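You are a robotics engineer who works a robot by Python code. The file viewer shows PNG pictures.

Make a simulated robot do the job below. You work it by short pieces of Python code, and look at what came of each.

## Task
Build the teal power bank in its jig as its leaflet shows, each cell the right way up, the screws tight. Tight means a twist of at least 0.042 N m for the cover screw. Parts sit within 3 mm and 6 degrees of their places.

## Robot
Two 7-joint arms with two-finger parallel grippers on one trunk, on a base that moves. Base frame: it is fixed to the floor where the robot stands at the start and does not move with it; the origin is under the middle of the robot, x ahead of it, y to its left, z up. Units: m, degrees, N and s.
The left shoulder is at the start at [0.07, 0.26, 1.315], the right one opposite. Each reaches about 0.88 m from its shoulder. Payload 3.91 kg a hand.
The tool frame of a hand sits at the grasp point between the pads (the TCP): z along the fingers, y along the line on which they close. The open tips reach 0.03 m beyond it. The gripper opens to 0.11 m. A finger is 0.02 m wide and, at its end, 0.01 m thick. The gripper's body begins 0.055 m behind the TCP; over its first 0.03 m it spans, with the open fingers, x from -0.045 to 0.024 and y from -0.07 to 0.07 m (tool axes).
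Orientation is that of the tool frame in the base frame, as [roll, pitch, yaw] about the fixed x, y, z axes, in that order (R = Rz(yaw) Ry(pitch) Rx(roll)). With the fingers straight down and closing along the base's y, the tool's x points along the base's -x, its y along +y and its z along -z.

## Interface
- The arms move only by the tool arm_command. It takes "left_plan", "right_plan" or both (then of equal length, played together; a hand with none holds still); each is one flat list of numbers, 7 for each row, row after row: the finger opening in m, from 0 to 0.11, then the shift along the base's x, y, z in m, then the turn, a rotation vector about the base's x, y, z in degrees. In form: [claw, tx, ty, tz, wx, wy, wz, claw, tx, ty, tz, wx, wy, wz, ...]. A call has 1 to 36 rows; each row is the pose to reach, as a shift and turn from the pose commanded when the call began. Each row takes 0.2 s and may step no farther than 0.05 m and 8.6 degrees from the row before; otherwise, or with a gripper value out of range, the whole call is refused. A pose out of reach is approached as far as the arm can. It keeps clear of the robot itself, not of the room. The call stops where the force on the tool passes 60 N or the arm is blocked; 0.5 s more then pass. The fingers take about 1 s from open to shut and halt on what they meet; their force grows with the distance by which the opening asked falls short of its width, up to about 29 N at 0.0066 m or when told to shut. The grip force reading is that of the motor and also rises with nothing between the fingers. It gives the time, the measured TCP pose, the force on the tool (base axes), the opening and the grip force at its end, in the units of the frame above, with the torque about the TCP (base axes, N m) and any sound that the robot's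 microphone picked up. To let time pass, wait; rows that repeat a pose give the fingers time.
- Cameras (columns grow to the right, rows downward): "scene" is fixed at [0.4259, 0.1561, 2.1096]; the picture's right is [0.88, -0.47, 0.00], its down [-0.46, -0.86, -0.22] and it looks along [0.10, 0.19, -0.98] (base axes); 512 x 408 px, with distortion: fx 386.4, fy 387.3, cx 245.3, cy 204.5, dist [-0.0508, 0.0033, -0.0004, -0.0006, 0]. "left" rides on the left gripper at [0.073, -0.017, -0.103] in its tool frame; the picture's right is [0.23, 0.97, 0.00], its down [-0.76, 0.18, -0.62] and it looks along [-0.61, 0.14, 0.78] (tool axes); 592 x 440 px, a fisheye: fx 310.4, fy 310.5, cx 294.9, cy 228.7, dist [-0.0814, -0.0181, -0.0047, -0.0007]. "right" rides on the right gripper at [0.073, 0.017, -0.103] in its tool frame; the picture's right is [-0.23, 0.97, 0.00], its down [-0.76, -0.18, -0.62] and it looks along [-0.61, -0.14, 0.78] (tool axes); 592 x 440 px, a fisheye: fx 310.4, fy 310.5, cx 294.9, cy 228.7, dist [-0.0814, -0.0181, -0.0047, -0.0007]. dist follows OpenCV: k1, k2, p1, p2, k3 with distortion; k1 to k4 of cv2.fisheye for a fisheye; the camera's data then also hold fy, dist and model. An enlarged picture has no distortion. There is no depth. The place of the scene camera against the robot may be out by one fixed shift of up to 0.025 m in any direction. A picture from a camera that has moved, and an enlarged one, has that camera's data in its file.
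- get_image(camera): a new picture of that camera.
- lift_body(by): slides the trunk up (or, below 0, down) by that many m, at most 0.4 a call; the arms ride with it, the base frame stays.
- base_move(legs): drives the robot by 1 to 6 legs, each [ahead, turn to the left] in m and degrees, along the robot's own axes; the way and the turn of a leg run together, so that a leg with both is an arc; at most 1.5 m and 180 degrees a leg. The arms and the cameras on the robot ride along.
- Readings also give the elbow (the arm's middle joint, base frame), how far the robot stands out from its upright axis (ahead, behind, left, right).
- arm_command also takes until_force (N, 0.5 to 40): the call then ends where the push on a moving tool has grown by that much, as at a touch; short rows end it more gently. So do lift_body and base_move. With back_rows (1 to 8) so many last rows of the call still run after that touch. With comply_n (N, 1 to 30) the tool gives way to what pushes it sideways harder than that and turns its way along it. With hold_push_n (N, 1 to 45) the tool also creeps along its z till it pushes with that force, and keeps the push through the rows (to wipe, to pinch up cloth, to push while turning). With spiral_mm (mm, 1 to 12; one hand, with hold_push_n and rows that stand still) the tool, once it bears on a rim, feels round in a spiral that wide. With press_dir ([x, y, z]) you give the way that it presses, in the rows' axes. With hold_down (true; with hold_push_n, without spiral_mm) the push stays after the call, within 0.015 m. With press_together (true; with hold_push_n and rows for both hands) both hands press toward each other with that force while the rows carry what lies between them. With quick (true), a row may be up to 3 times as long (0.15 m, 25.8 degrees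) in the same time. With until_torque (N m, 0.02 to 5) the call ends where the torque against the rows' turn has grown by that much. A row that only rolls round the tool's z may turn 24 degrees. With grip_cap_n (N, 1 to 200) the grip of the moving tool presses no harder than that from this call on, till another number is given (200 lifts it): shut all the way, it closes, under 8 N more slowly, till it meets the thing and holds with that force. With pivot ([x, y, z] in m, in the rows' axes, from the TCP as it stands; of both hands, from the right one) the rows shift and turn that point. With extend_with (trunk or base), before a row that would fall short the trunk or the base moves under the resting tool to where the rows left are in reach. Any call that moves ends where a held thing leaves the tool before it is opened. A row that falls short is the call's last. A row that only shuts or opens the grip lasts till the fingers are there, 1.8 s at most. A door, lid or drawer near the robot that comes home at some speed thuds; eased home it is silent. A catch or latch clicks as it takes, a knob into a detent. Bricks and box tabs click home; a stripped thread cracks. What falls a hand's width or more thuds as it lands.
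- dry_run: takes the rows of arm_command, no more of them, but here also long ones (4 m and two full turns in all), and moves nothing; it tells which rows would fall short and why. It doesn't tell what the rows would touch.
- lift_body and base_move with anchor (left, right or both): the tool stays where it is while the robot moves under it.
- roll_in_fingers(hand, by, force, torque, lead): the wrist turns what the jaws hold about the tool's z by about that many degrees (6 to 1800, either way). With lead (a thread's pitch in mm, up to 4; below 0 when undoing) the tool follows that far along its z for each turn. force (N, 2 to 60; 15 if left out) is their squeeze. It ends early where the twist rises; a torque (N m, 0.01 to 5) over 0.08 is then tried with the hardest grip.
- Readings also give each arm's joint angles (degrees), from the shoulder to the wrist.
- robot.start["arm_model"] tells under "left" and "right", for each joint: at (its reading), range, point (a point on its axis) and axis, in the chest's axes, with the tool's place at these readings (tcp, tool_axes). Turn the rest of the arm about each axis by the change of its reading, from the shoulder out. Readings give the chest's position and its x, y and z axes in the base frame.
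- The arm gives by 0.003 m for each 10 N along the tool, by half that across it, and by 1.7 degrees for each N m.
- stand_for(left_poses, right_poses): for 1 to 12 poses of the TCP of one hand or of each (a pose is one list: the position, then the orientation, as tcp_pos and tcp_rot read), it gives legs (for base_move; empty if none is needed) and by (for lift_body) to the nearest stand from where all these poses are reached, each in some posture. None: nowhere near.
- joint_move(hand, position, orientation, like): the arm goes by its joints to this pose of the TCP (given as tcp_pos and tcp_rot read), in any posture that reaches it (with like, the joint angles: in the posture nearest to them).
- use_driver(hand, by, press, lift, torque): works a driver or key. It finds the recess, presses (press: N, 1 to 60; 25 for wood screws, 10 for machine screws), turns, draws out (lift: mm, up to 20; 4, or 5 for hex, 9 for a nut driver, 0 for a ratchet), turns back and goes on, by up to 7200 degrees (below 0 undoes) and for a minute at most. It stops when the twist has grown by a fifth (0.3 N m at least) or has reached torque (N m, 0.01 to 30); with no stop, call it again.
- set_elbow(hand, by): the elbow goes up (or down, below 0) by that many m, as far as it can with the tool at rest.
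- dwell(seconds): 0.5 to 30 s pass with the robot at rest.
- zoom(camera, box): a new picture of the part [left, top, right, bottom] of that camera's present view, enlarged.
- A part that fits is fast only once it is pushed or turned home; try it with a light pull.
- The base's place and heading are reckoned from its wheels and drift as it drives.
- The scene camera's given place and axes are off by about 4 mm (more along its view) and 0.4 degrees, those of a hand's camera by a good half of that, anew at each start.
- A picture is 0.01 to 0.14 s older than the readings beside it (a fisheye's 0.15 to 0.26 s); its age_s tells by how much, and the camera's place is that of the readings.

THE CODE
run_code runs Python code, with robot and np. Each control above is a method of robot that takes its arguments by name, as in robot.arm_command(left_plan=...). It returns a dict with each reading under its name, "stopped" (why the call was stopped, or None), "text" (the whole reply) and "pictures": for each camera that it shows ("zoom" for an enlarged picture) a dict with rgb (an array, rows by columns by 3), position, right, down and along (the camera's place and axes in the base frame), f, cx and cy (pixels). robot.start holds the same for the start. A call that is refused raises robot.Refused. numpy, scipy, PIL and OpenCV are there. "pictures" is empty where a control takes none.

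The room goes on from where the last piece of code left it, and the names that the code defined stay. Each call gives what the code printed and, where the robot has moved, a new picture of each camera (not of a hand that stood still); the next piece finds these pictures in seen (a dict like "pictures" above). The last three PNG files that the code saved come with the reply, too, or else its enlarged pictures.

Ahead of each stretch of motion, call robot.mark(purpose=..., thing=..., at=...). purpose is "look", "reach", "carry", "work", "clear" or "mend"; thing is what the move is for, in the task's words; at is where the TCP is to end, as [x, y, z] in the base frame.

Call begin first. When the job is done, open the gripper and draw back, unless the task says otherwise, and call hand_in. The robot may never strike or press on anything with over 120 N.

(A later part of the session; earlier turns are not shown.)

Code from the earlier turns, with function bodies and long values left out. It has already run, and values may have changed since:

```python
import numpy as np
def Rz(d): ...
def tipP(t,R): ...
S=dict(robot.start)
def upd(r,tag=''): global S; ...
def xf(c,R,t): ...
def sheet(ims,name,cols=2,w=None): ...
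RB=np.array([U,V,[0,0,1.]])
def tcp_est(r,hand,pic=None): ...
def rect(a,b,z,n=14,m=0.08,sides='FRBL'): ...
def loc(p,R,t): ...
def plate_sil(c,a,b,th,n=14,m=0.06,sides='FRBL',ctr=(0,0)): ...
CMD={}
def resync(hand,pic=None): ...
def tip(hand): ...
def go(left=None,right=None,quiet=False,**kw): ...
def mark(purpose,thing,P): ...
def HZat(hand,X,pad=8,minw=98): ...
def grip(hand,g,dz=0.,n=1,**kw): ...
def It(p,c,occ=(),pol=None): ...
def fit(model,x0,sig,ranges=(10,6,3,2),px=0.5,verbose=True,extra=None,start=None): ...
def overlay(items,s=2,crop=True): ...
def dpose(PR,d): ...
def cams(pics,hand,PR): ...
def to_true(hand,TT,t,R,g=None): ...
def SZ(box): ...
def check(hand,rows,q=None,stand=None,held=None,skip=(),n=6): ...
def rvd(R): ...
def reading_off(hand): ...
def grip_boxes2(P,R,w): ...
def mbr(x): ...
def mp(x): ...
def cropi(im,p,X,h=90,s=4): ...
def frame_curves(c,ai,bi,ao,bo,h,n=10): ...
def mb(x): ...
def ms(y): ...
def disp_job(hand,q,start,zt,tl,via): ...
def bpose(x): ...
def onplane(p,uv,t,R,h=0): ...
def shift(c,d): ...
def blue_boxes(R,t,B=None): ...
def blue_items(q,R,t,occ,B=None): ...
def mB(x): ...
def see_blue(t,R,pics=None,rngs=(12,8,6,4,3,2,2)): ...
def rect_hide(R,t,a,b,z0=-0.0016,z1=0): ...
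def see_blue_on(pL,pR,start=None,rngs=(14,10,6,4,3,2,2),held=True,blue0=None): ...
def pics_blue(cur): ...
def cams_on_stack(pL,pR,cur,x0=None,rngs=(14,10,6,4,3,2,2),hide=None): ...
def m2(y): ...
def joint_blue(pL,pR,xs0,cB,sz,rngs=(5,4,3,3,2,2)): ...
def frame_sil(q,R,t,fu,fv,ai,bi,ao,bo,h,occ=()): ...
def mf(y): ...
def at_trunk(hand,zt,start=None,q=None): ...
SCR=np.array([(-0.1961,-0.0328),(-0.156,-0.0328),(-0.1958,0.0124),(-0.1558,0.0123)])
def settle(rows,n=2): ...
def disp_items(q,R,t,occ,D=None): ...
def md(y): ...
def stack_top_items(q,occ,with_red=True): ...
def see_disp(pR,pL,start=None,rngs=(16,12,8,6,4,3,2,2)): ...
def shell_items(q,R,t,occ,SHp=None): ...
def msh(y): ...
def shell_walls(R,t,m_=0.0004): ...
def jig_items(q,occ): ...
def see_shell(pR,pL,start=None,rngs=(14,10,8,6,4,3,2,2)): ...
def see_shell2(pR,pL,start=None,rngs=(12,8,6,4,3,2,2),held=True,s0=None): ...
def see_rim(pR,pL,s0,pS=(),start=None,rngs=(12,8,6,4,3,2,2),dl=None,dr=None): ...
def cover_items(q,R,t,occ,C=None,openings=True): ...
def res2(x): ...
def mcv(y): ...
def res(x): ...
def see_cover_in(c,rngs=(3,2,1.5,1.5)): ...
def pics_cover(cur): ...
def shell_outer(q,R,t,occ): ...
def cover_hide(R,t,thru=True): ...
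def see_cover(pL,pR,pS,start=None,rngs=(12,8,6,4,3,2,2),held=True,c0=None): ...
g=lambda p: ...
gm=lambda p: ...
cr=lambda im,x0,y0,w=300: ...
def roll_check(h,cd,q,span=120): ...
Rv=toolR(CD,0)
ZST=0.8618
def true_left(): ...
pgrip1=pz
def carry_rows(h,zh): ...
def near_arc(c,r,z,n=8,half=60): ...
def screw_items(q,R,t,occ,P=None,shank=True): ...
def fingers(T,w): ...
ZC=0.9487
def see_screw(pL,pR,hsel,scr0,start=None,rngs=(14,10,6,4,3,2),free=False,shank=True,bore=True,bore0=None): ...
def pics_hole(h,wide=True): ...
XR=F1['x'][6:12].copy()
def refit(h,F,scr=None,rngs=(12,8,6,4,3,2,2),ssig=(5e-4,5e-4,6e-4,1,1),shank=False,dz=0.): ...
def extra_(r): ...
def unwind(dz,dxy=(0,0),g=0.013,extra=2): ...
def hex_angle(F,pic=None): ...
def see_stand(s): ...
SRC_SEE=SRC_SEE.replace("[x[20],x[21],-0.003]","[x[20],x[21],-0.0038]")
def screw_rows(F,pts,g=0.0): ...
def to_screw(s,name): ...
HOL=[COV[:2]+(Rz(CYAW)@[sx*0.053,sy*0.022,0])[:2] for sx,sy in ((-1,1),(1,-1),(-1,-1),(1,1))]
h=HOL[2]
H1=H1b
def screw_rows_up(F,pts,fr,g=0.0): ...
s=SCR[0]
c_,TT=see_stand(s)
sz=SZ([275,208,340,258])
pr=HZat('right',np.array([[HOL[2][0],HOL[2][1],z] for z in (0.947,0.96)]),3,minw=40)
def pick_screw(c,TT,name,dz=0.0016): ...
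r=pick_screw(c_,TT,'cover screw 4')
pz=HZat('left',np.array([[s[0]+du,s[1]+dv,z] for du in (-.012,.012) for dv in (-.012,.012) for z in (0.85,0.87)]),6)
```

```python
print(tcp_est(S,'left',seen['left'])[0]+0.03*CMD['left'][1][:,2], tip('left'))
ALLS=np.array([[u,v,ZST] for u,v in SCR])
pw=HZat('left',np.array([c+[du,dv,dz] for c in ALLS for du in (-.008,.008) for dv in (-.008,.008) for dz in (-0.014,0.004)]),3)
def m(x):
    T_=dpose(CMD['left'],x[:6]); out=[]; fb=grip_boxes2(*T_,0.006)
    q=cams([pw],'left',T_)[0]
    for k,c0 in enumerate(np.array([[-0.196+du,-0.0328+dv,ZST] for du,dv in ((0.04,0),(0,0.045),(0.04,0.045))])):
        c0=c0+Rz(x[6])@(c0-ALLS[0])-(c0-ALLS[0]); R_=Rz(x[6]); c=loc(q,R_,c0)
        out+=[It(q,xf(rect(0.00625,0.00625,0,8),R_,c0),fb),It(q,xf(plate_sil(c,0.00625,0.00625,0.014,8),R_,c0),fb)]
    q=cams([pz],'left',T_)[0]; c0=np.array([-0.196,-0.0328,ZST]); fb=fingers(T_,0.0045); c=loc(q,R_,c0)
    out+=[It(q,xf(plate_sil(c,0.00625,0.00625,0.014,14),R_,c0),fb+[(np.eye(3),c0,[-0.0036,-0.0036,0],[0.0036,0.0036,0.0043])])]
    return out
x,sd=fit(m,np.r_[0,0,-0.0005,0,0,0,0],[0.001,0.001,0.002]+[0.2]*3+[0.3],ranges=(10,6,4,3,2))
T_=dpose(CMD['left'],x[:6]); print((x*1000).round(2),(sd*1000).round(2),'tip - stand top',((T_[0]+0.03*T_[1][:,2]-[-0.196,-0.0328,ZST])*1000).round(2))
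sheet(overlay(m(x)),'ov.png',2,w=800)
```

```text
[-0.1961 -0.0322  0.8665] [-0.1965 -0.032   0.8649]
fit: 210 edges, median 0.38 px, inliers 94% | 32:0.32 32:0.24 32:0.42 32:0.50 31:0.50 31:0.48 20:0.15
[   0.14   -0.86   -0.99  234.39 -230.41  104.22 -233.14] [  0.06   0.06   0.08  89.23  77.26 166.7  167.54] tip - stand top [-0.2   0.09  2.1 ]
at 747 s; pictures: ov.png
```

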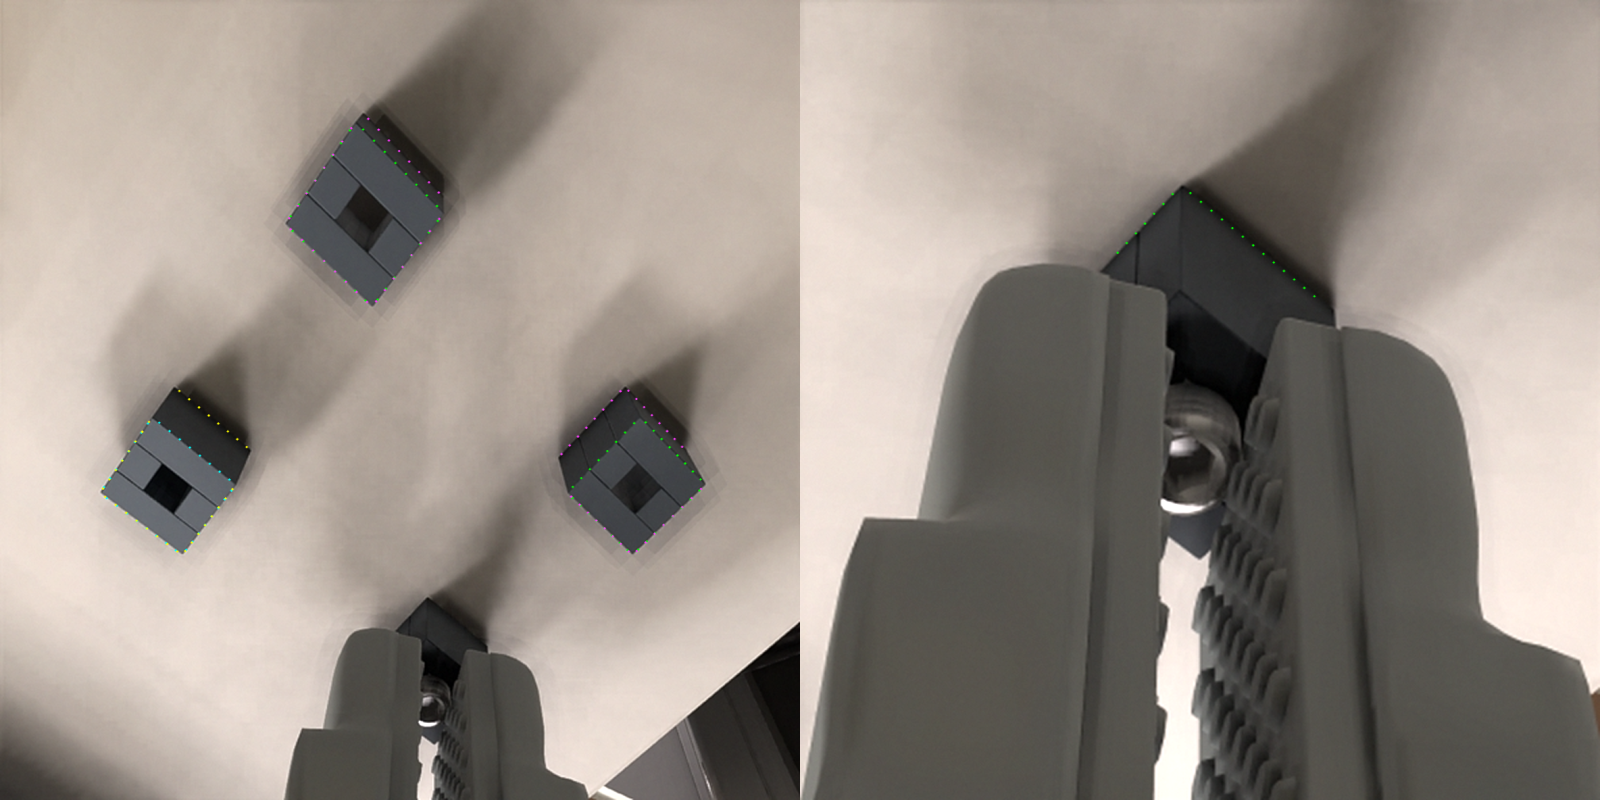

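```python
COV=np.array([0.0035,0.0026,ZC]); CYAW=-0.75
HOL=[COV[:2]+(Rz(CYAW)@[sx*0.053,sy*0.022,0])[:2] for sx,sy in ((-1,1),(1,-1),(-1,-1),(1,1))]; DONE=[HOL[0]+[0.0005,-0.0005],HOL[1]+[0.0007,0],HOL[2]+[0.0006,-0.0007]]
h=HOL[3]; rows=carry_rows(h+[0.0006,0.0],0.972)
print(np.array([r_[0]+0.03*r_[1][:,2] for r_ in rows]).round(3).tolist())
check('left',rows,skip=('screws',))
mark('carry','cover screw 4',tipP(np.array([h[0],h[1],0.957]),Rv))
r=go(left=rows)
PH=pics_hole(h)
st_=np.r_[reading_off('left')*[0.7,0.7,1,0.8,0.8,0.8]+[0,0,-0.0008,0,0,0],XR,np.zeros(13)]
K1=see_screw(*PH,h,np.array([0,0,0.032]),xr=XR,start=st_,bore0=(0.0004,0.0002))
sheet(overlay(K1['m'](K1['x'])),'ov.png',2,w=900)
```

```text
[[-0.196, -0.032, 0.868], [-0.196, -0.032, 0.874], [-0.196, -0.032, 0.883], [-0.195, -0.032, 0.893], [-0.191, -0.032, 0.922], [-0.184, -0.031, 0.951], [-0.158, -0.024, 0.963], [-0.128, -0.016, 0.972], [-0.099, -0.008, 0.981], [-0.068, -0.001, 0.985], [-0.037, 0.006, 0.985], [-0.006, 0.012, 0.985], [0.026, 0.018, 0.985], [0.052, 0.023, 0.982], [0.057, 0.024, 0.974], [0.057, 0.024, 0.972], [0.057, 0.024, 0.972], [0.057, 0.024, 0.972]]
left 18 rows err 0.0000 margin 10 end [  94.  -12. -112.   80.  -68.    8.  -35.] [-0.16  0.07  1.35] stack 17@15 phone 49@0 leaf 69@0 tray 75@0 shelf 104@0 bench 106@0
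left tip [ 57.7  22.8 973.6] off [ 0.2 -1.   1.6] [-0.2 -0.2  0.2] w 4.8 grip 29.0 F [0.  0.9 0.2] M [0.04 0.01 0.03]
   q [92, -11, -112, 79, -68, 6, -36] elbow [-0.16  0.08  1.35] clear 0.133 shelf trunk 1.346
   t 750.8 stopped: None ['left_mean force: [0.06, -0.03, 0.16]', 'right_mean force: [0.1, 0.11, -0.66]', "left joints allow a turn about the tool's z of: [150.0, -210.0]"]
fit: 306 edges, median 0.41 px, inliers 72% | 16:0.06 6:0.68 16:0.73 7:0.16 5:0.16 6:0.15 12:0.54 49:0.19 6:0.81 6:1.13 13:0.63 9:0.95 15:1.77 10:1.01 23:0.72 8:0.62 77:0.51 14:0.81 8:1.01
[    1.09    -0.55    -1.91  -134.61    -3.69   206.89    -1.06    -0.81    -2.9   -431.19   308.51   355.92     0.3     -0.09    -0.17   735.11 -1158.89
     0.43     0.12   104.88     0.       0.       0.       0.       0.  ]
screw in tool [ 0.3  -0.09 31.83] lean [-1.16 -0.6 ] | tip-hole [ 1.67 -0.54 12.32] head underside-hole [ 1.52 -0.62 19.56] bore-hole [0.4 0.2] | tool tip-hole [ 1.3  -0.84 21.39] tool lean [-0.    0.13]
at 751 s; pictures: scene, left, ov.png
```

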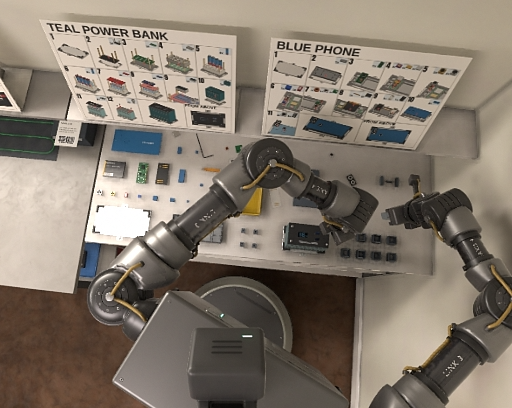

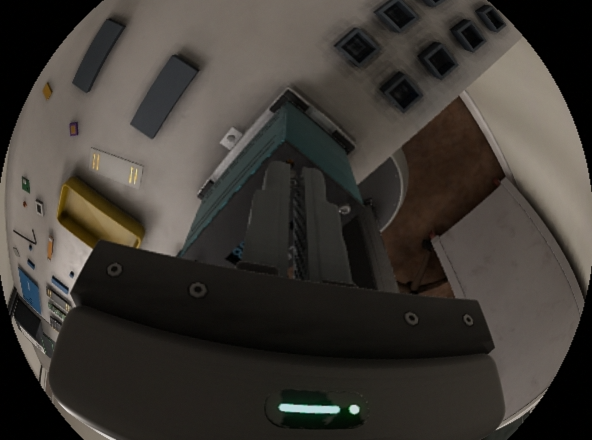

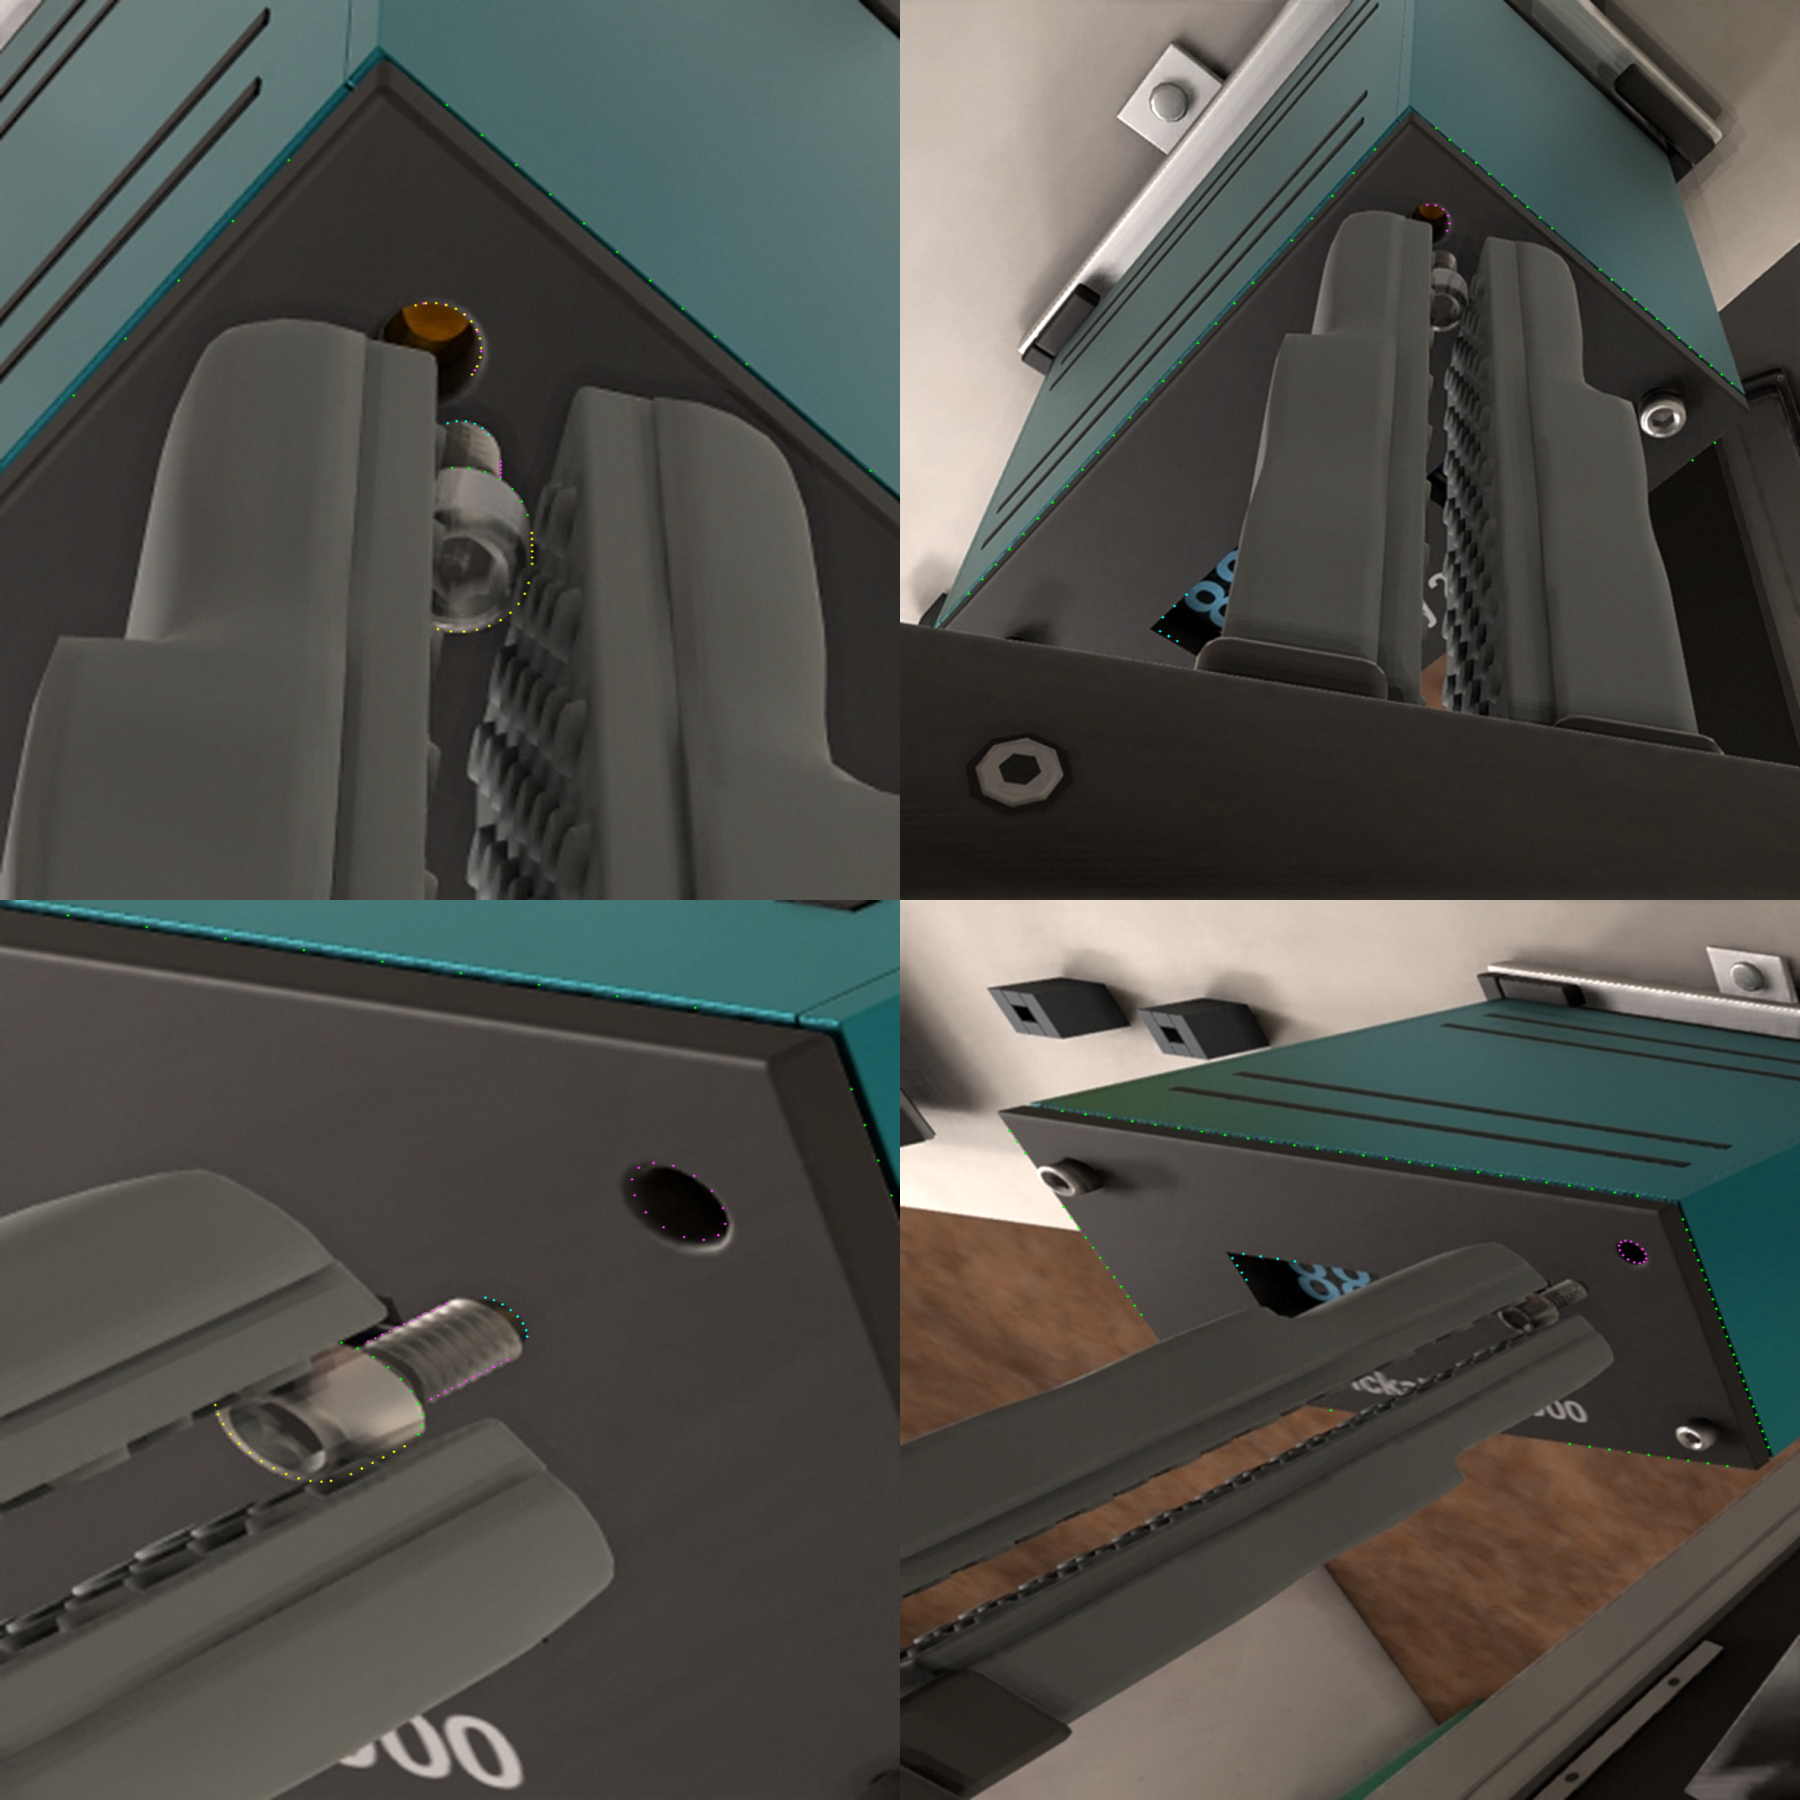

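```python
aim=K1['hole']+[0.0003,0.0001,0]
rows=settle(screw_rows(K1,[aim+[0,0,dz] for dz in (0.008,0.004,0.0022)]),2)
mark('carry','cover screw 4',tipP(np.array([h[0],h[1],0.956]),Rv))
r=go(left=rows)
K2=refit(h,K1,rngs=(10,6,4,3,2,2),ssig=(5e-5,3e-5,5e-5,1,1),shank=True,dz=0.0)
```

```text
left tip [ 57.   24.3 961.1] off [ 0.8 -0.1 -0.8] [-0.2 -0.2  0.2] w 4.8 grip 28.9 F [-0.8 -0.3 -0.4] M [ 0.01 -0.   -0.03]
   q [91, -11, -112, 78, -68, 6, -36] elbow [-0.16  0.08  1.34] clear 0.130 leaf trunk 1.346
   t 751.9 stopped: None ['left_mean force: [-0.19, 0.25, 0.03]', 'right_mean force: [0.35, -0.33, -0.18]', "left joints allow a turn about the tool's z of: [150.0, -210.0]"]
fit: 263 edges, median 0.33 px, inliers 79% | 12:0.19 4:0.41 16:0.31 6:0.08 5:0.20 7:0.43 8:0.23 40:0.15 4:1.01 19:0.45 5:1.47 1:1.49 14:1.31 6:0.50 15:0.31 3:0.36 78:0.40 9:0.41 11:0.92
[   -0.      -0.77    -3.82  -150.36  -147.59   194.61    -0.72    -0.78    -2.74  -351.5    329.49   374.83    -0.       0.       0.     658.22 -1492.27
     0.26     0.18   131.79     0.       0.      -0.       0.      -0.  ]
screw in tool [ 0.3  -0.09 31.83] lean [-1.64 -0.51] | tip-hole [-0.47 -0.23  0.29] head underside-hole [-0.68 -0.29  7.53] bore-hole [0.4 0.2] | tool tip-hole [-0.9  -0.51  9.36] tool lean [-0.15  0.15]
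at 752 s; pictures: scene, left, ov.png
```

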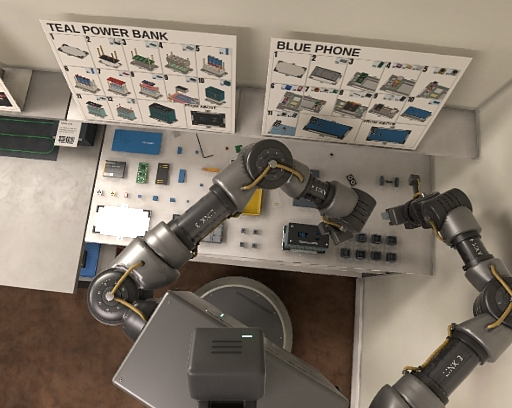

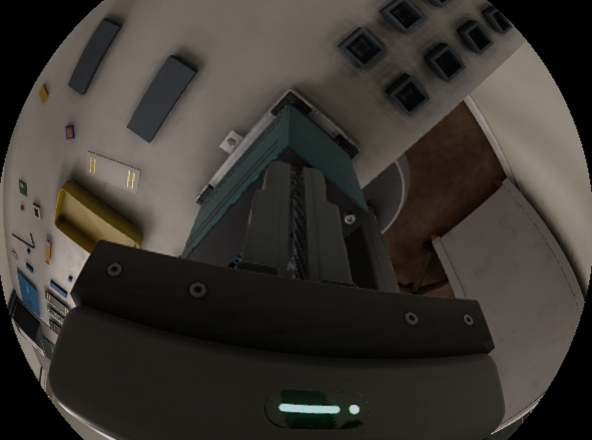

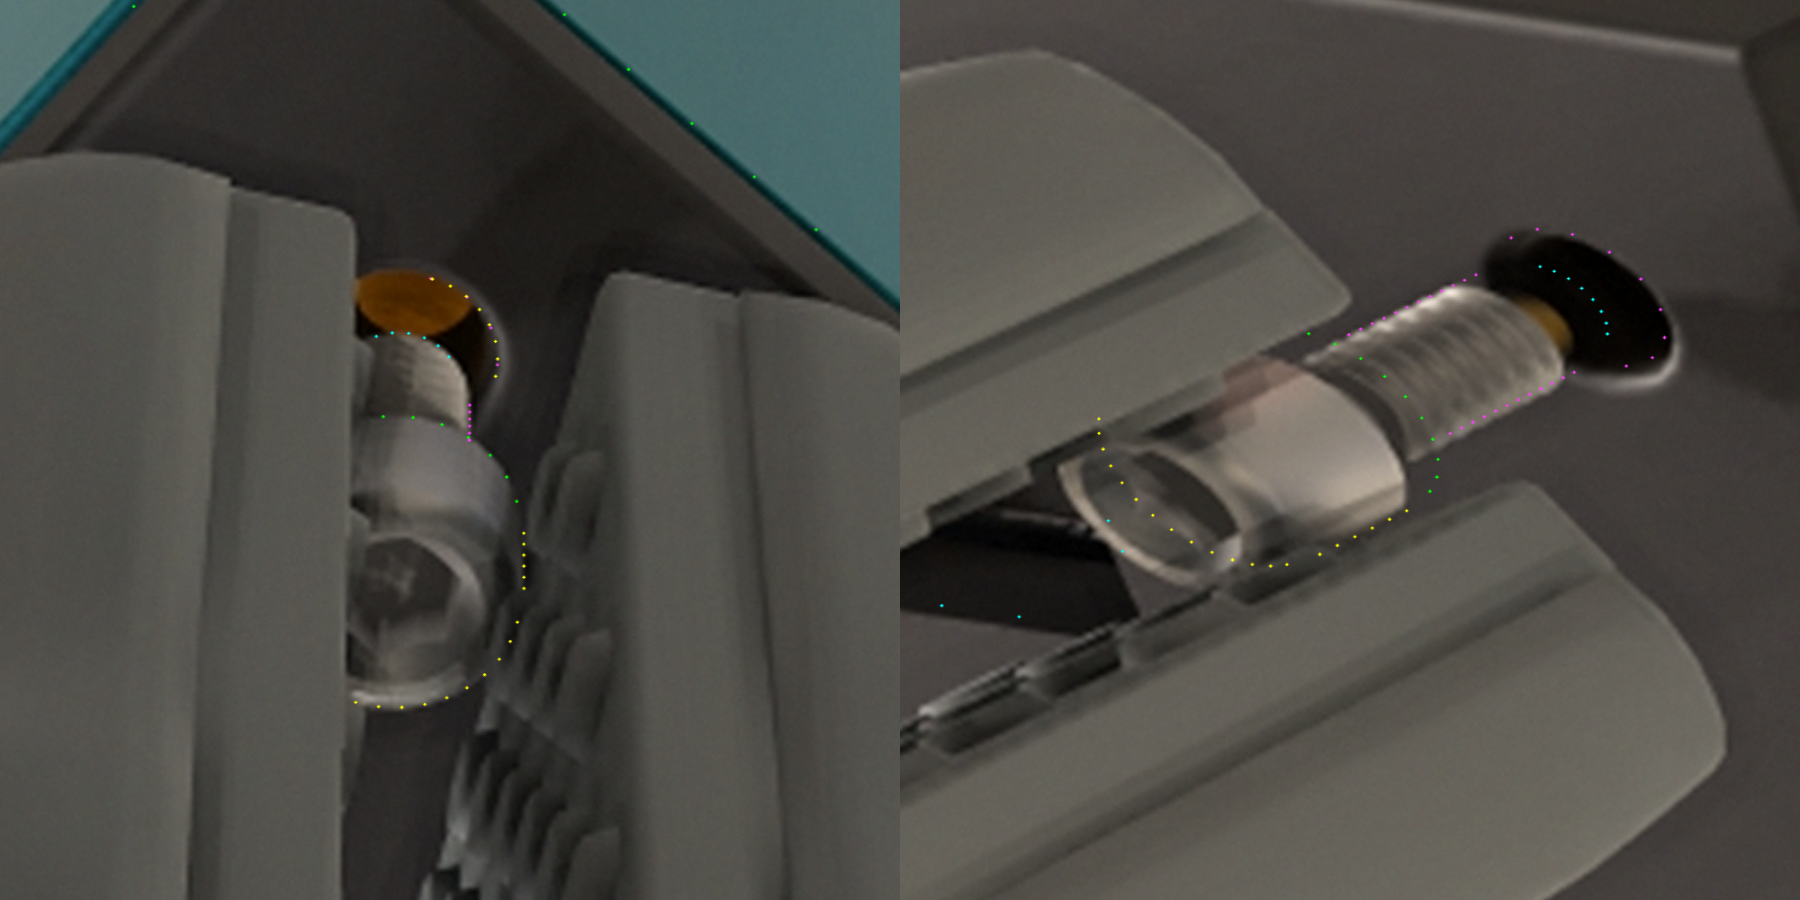

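```python
def refit2(h,F,Fs,shift,shank,ssig=(5e-5,3e-5,5e-5,1,1),rngs=(8,6,4,3,2,2),scr=None):
    PH=Fs['PH']; st_=Fs['x'].copy(); st_[:3]+=shift; st_[12:15]=0
    F_=see_screw(*PH,h,F['scr'] if scr is None else np.array(scr),rngs=rngs,bore=False,shank=shank,bore0=(F['bore']-F['hole'])[:2],ssig=ssig,xr=XR,start=st_)
    ov=overlay(F_['m'](F_['x']),s=3); sheet([ov[0][400:1400,400:1400],ov[2][400:1400,400:1400]],'ov.png',2,w=900); F_['PH']=PH; return F_
K2=refit2(h,K1,K2,np.array([0.0006,0.0005,0.0016]),True)
```

```text
fit: 273 edges, median 0.38 px, inliers 73% | 12:0.07 3:0.62 16:0.41 6:0.08 6:0.08 6:0.29 8:0.69 41:0.13 3:1.19 19:0.62 7:0.54 12:0.71 9:1.29 21:0.41 8:0.83 77:0.52 9:0.45 10:0.75
[    0.47    -0.45    -2.32  -295.05   -89.11   147.1     -0.67    -0.66    -2.6   -372.26   319.54   389.6     -0.       0.      -0.     800.78 -1312.39
     0.15     0.02     3.72     0.       0.      -0.      -0.      -0.  ]
screw in tool [ 0.3  -0.09 31.83] lean [-1.4  -0.51] | tip-hole [-0.   0.3  1.8] head underside-hole [-0.18  0.23  9.03] bore-hole [0.4 0.2] | tool tip-hole [-0.4   0.02 10.86] tool lean [-0.09  0.29]
at 752 s; pictures: ov.png
```

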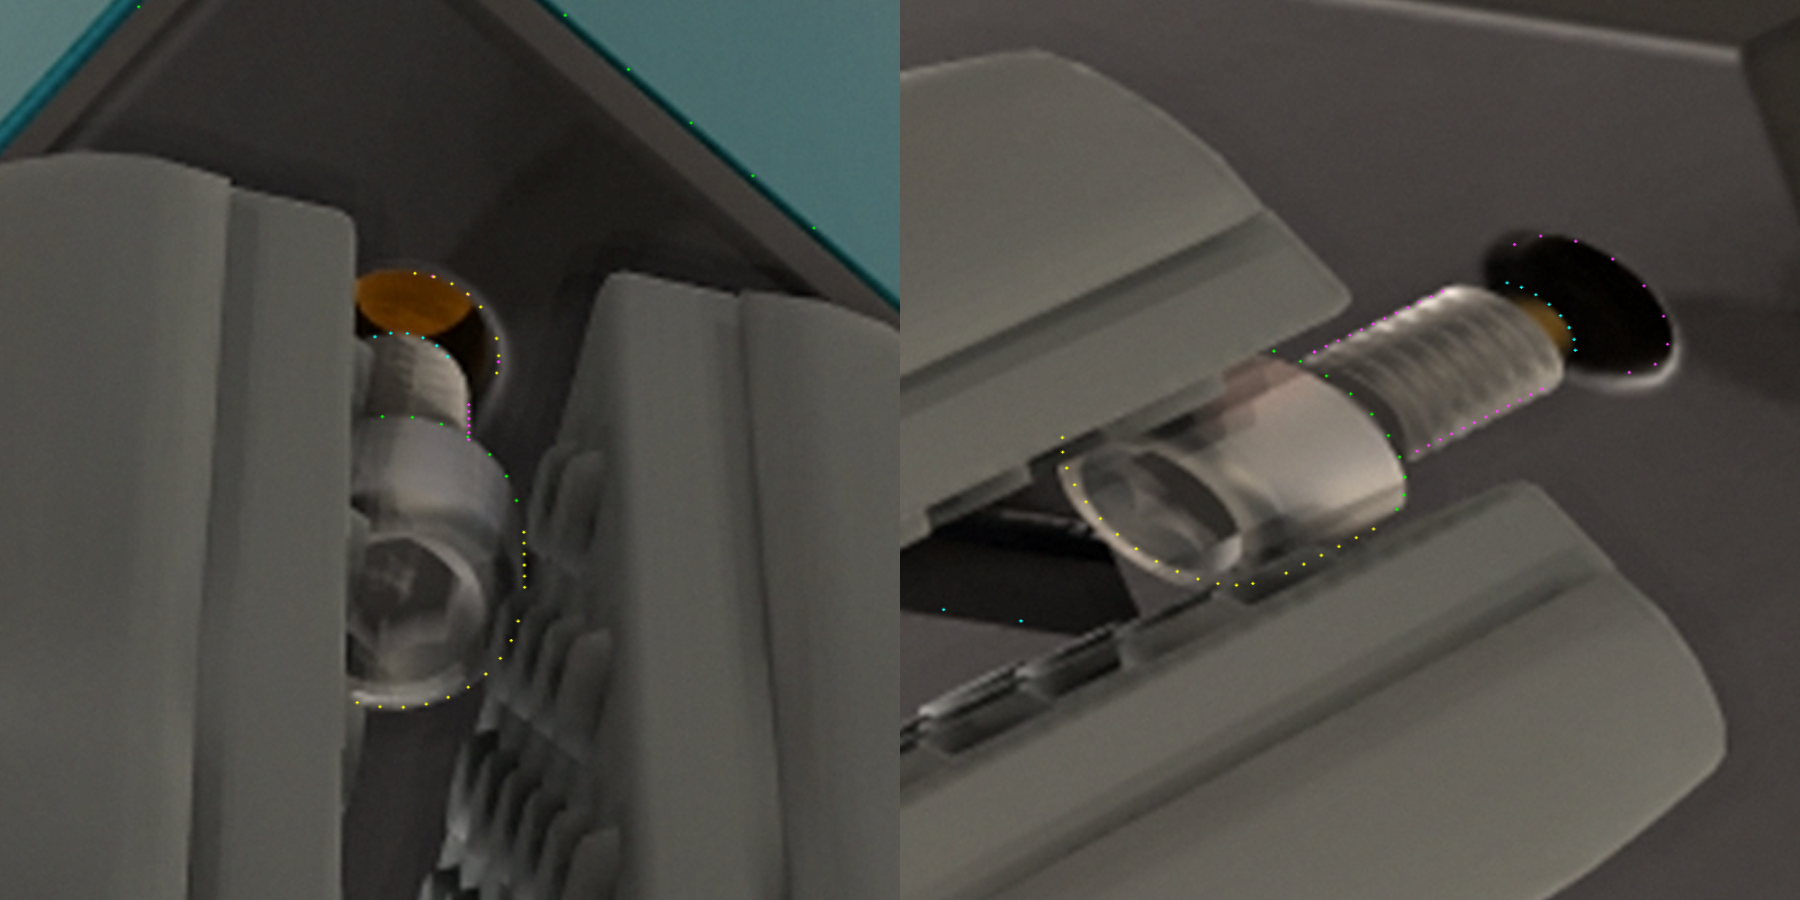

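```python
H_=K2['hole']; o1=np.array([0.00035,0.00025,0])
pts=[H_+o1+[0,0,z] for z in (0.0012,0.0002,-0.001,-0.002,-0.003,-0.0038,-0.0044,-0.0049)]
rows=settle(screw_rows(K2,pts),2)
mark('carry','cover screw 4',rows[-1][0])
r=go(left=rows,until_force=3.5)
if r['stopped']: r_=upd(robot.dwell(seconds=0.5)); print(RB@r_['left_mean force'])
PH=pics_hole(h); st_=K2['x'].copy(); st_[2]+=0.0004
K3=see_screw(*PH,h,K1['scr'],xr=XR,start=st_,bore=False,shank=False,bore0=(K1['bore']-K1['hole'])[:2],rngs=(12,8,6,4,3,2,2),ssig=(1e-4,5e-5,1e-4,1,1)); K3['PH']=PH
ov=overlay(K3['m'](K3['x']),s=3); sheet([ov[0][400:1400,400:1400],ov[2][400:1400,400:1400]],'ov.png',2,w=900)
```

```text
left tip [ 56.7  24.4 958. ] off [ 0.1 -0.   2.8] [-0.2 -0.3  0.2] w 4.8 grip 28.6 F [ 1.5 -0.3  1.4] M [ 0.03 -0.01  0.01]
   q [91, -11, -113, 78, -67, 5, -36] elbow [-0.16  0.08  1.34] clear 0.128 leaf trunk 1.346
   t 754.1 stopped: None ['left_mean force: [1.4, -1.12, 0.38]', 'right_mean force: [0.07, -0.02, -0.18]', "left joints allow a turn about the tool's z of: [150.0, -210.0]"]
fit: 197 edges, median 0.26 px, inliers 86% | 4:0.05 15:0.45 7:0.13 30:0.15 22:0.21 4:1.31 17:0.25 9:0.85 76:0.20 4:1.57 9:1.04
[   1.22   -0.08   -0.95  -82.28 -215.68   84.19   -1.08   -1.     -2.55 -312.86  235.21  411.97   -0.07    0.     -0.03 -456.12  608.05    0.43    0.33
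  206.79    0.      0.     -0.      0.      0.  ]
screw in tool [ 0.23 -0.09 31.8 ] lean [0.39 0.54] | tip-hole [ 0.68  0.07 -3.51] head underside-hole [0.73 0.14 3.73] bore-hole [0.4 0.2] | tool tip-hole [ 0.56 -0.05  5.53] tool lean [-0.22  0.08]
at 754 s; pictures: scene, left, ov.png
```

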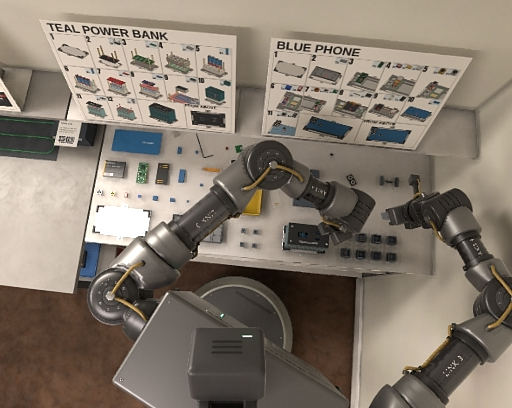

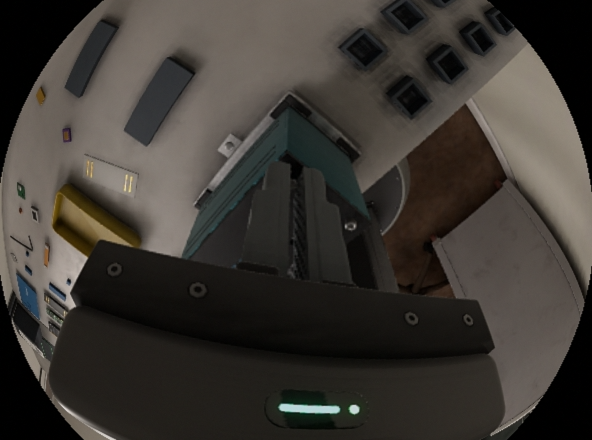

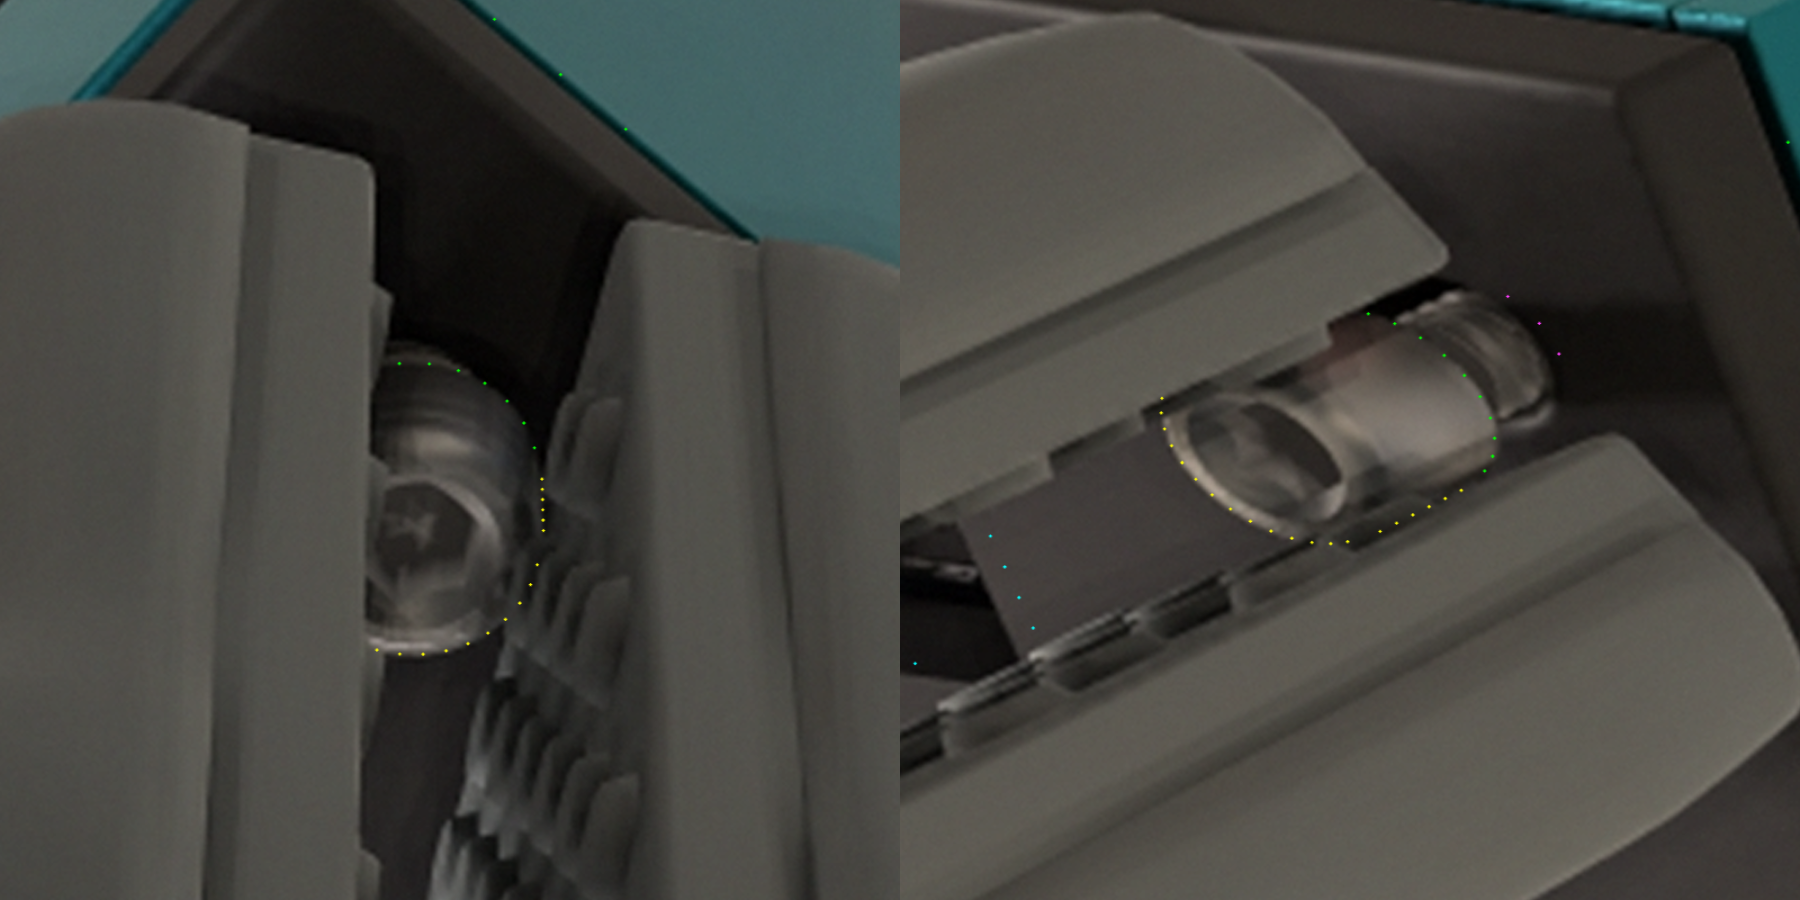

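```python
SRC_SEE=SRC_SEE.replace("+[0.0004,0.0004,0.2]+","+CSIG+").replace("[0.0004]*3+[0.1]*3","RSIG"); CSIG=[1e-4,1e-4,0.05]; RSIG=[0.0001]*3+[0.03]*3; exec(SRC_SEE,globals())
COV=COV+[K2['x'][17],K2['x'][18],0]; XR=K2['x'][6:12].copy()
st_=K3['x'].copy(); st_[6:12]=XR; st_[17:20]=0; st_[:3]+=[-0.0003,-0.0003,-0.0005]
K3=see_screw(*PH,h,K1['scr'],xr=XR,start=st_,bore=False,shank=False,bore0=(K1['bore']-K1['hole'])[:2],rngs=(6,4,3,2,2),ssig=(1e-4,5e-5,1e-4,1,1)); K3['PH']=PH
ov=overlay(K3['m'](K3['x']),s=3); sheet([ov[0][400:1400,400:1400],ov[2][400:1400,400:1400]],'ov.png',2,w=900)
```

```text
fit: 197 edges, median 0.27 px, inliers 78% | 4:0.24 15:0.34 7:0.16 30:0.13 22:0.08 4:1.09 3:2.09 18:0.66 9:0.78 73:0.47 4:1.21 8:0.84
[   1.05   -0.28   -1.   -209.53 -180.2    29.77   -0.72   -0.71   -2.53 -388.39  321.98  395.4    -0.07   -0.01   -0.02  -88.53  333.11    0.05    0.06
   29.24    0.      0.      0.      0.      0.  ]
screw in tool [ 0.23 -0.11 31.81] lean [0.15 0.3 ] | tip-hole [ 0.68  0.27 -3.57] head underside-hole [0.7  0.31 3.67] bore-hole [0.4 0.2] | tool tip-hole [0.54 0.11 5.48] tool lean [-0.18  0.21]
at 754 s; pictures: ov.png
```

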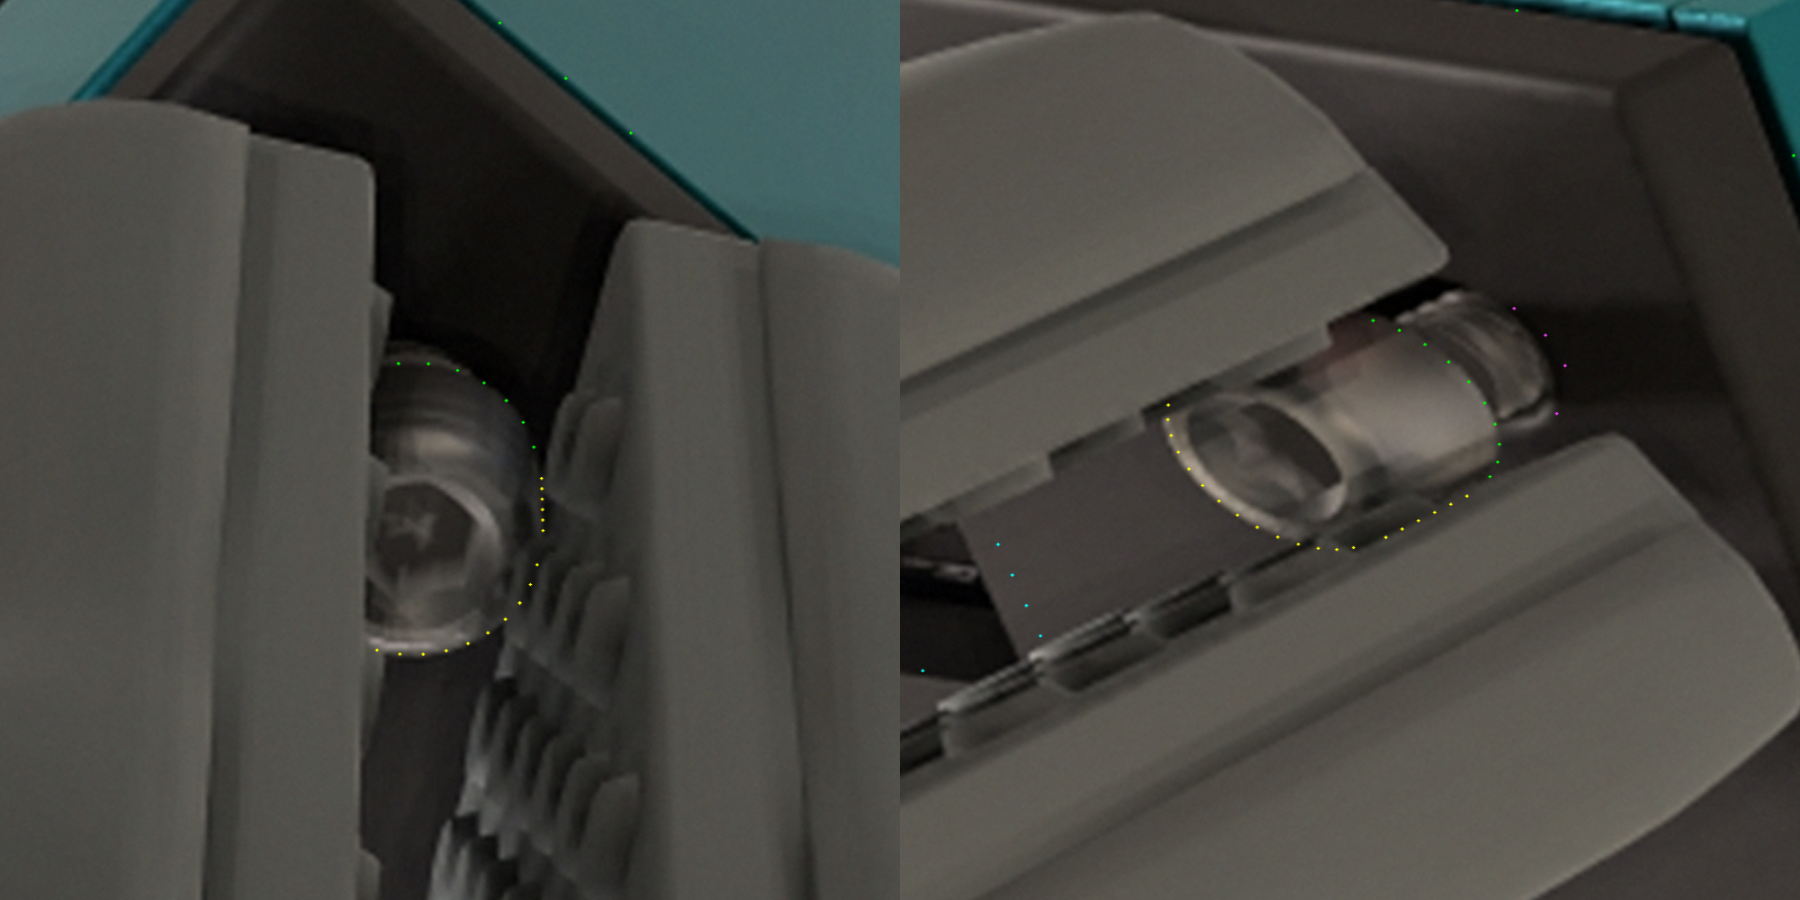

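```python
P,R=CMD['left']
rows=settle([(P+[0.0006,-0.0005,0],R,0.0),(P+[0.0006,-0.0005,-0.0004],R,0.0)],2)
mark('work','cover screw 4',rows[-1][0]-[0,0,0.002])
r=go(left=rows,until_force=3.5)
Fm=RB@np.array(r.get('left_mean force',r['left_ft_force']))
CSIG=[4e-4,4e-4,0.2]; RSIG=[0.0002]*3+[0.05]*3
if np.linalg.norm(Fm[:2])<2.0:
    r=upd(robot.roll_in_fingers(hand='left',by=1080,force=25,torque=0.07,lead=0.7),'roll')
    extra_(r); resync('left'); print(tip('left'),rvd(CMD['left'][1]@Rv.T))
    K4=refit(h,K1,scr=[0.0,0,0.0318],dz=0.0,rngs=(16,12,8,6,4,3,2,2))
```

```text
left tip [ 56.7  24.2 958. ] off [-0.5  0.2  3.2] [-0.1 -0.3  0.2] w 4.8 grip 28.6 F [-0.2  1.2  0.7] M [0.05 0.03 0.  ]
   q [91, -12, -113, 78, -67, 5, -36] elbow [-0.16  0.07  1.34] clear 0.129 leaf trunk 1.347
   t 755.1 stopped: None ['left_mean force: [0.91, 1.36, 1.41]', 'right_mean force: [0.07, 0.07, 0.27]', "left joints allow a turn about the tool's z of: [150.0, -210.0]"]
['time: 818.0', 'left_tcp_pos: [0.7447, 0.1848, 0.9837]', 'left_tcp_rot: [179.8, 0.2, -6.5]', 'left_ft_force: [0.6, -0.1, 0.4]', 'left_mean force: [-0.22, 0.1, 0.31]', 'left_moment: [-0.02, -0.02, 0.04]', 'left_width: 0.0118', 'left_grip_force: 0.0', 'left_joint angles: [83.8, -10.2, -101.7, 73.7, -78.2, -2.7, -43.8]', 'left_elbow: [0.5899, 0.3495, 1.3001]', 'fingers rolled: 1080.0', 'strokes: 8'] None
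[0.0576 0.0239 0.9541] [-0.2229  0.1106 -1.2444]
fit: 222 edges, median 0.33 px, inliers 82% | 5:0.04 28:0.30 11:0.21 22:0.18 14:1.03 18:0.24 8:1.50 23:0.24 10:1.19 70:0.51 13:0.19
[  -0.02   -0.37   -2.62  -68.07 -148.65 -193.1    -0.74   -0.62   -2.56 -356.12  323.98  400.54   -0.12   -0.12    0.29  -49.08  973.29    0.28   -0.08
 -205.47    0.      0.     -0.01    0.      0.  ]
screw in tool [-0.12 -0.12 32.09] lean [0.94 0.34] | tip-hole [ 0.1  -0.2  -6.57] head underside-hole [ 0.22 -0.15  0.67] bore-hole [0.4 0.2] | tool tip-hole [ 0.38 -0.2   2.76] tool lean [-0.03  0.29]
at 818 s; pictures: scene, left, ov.png
```

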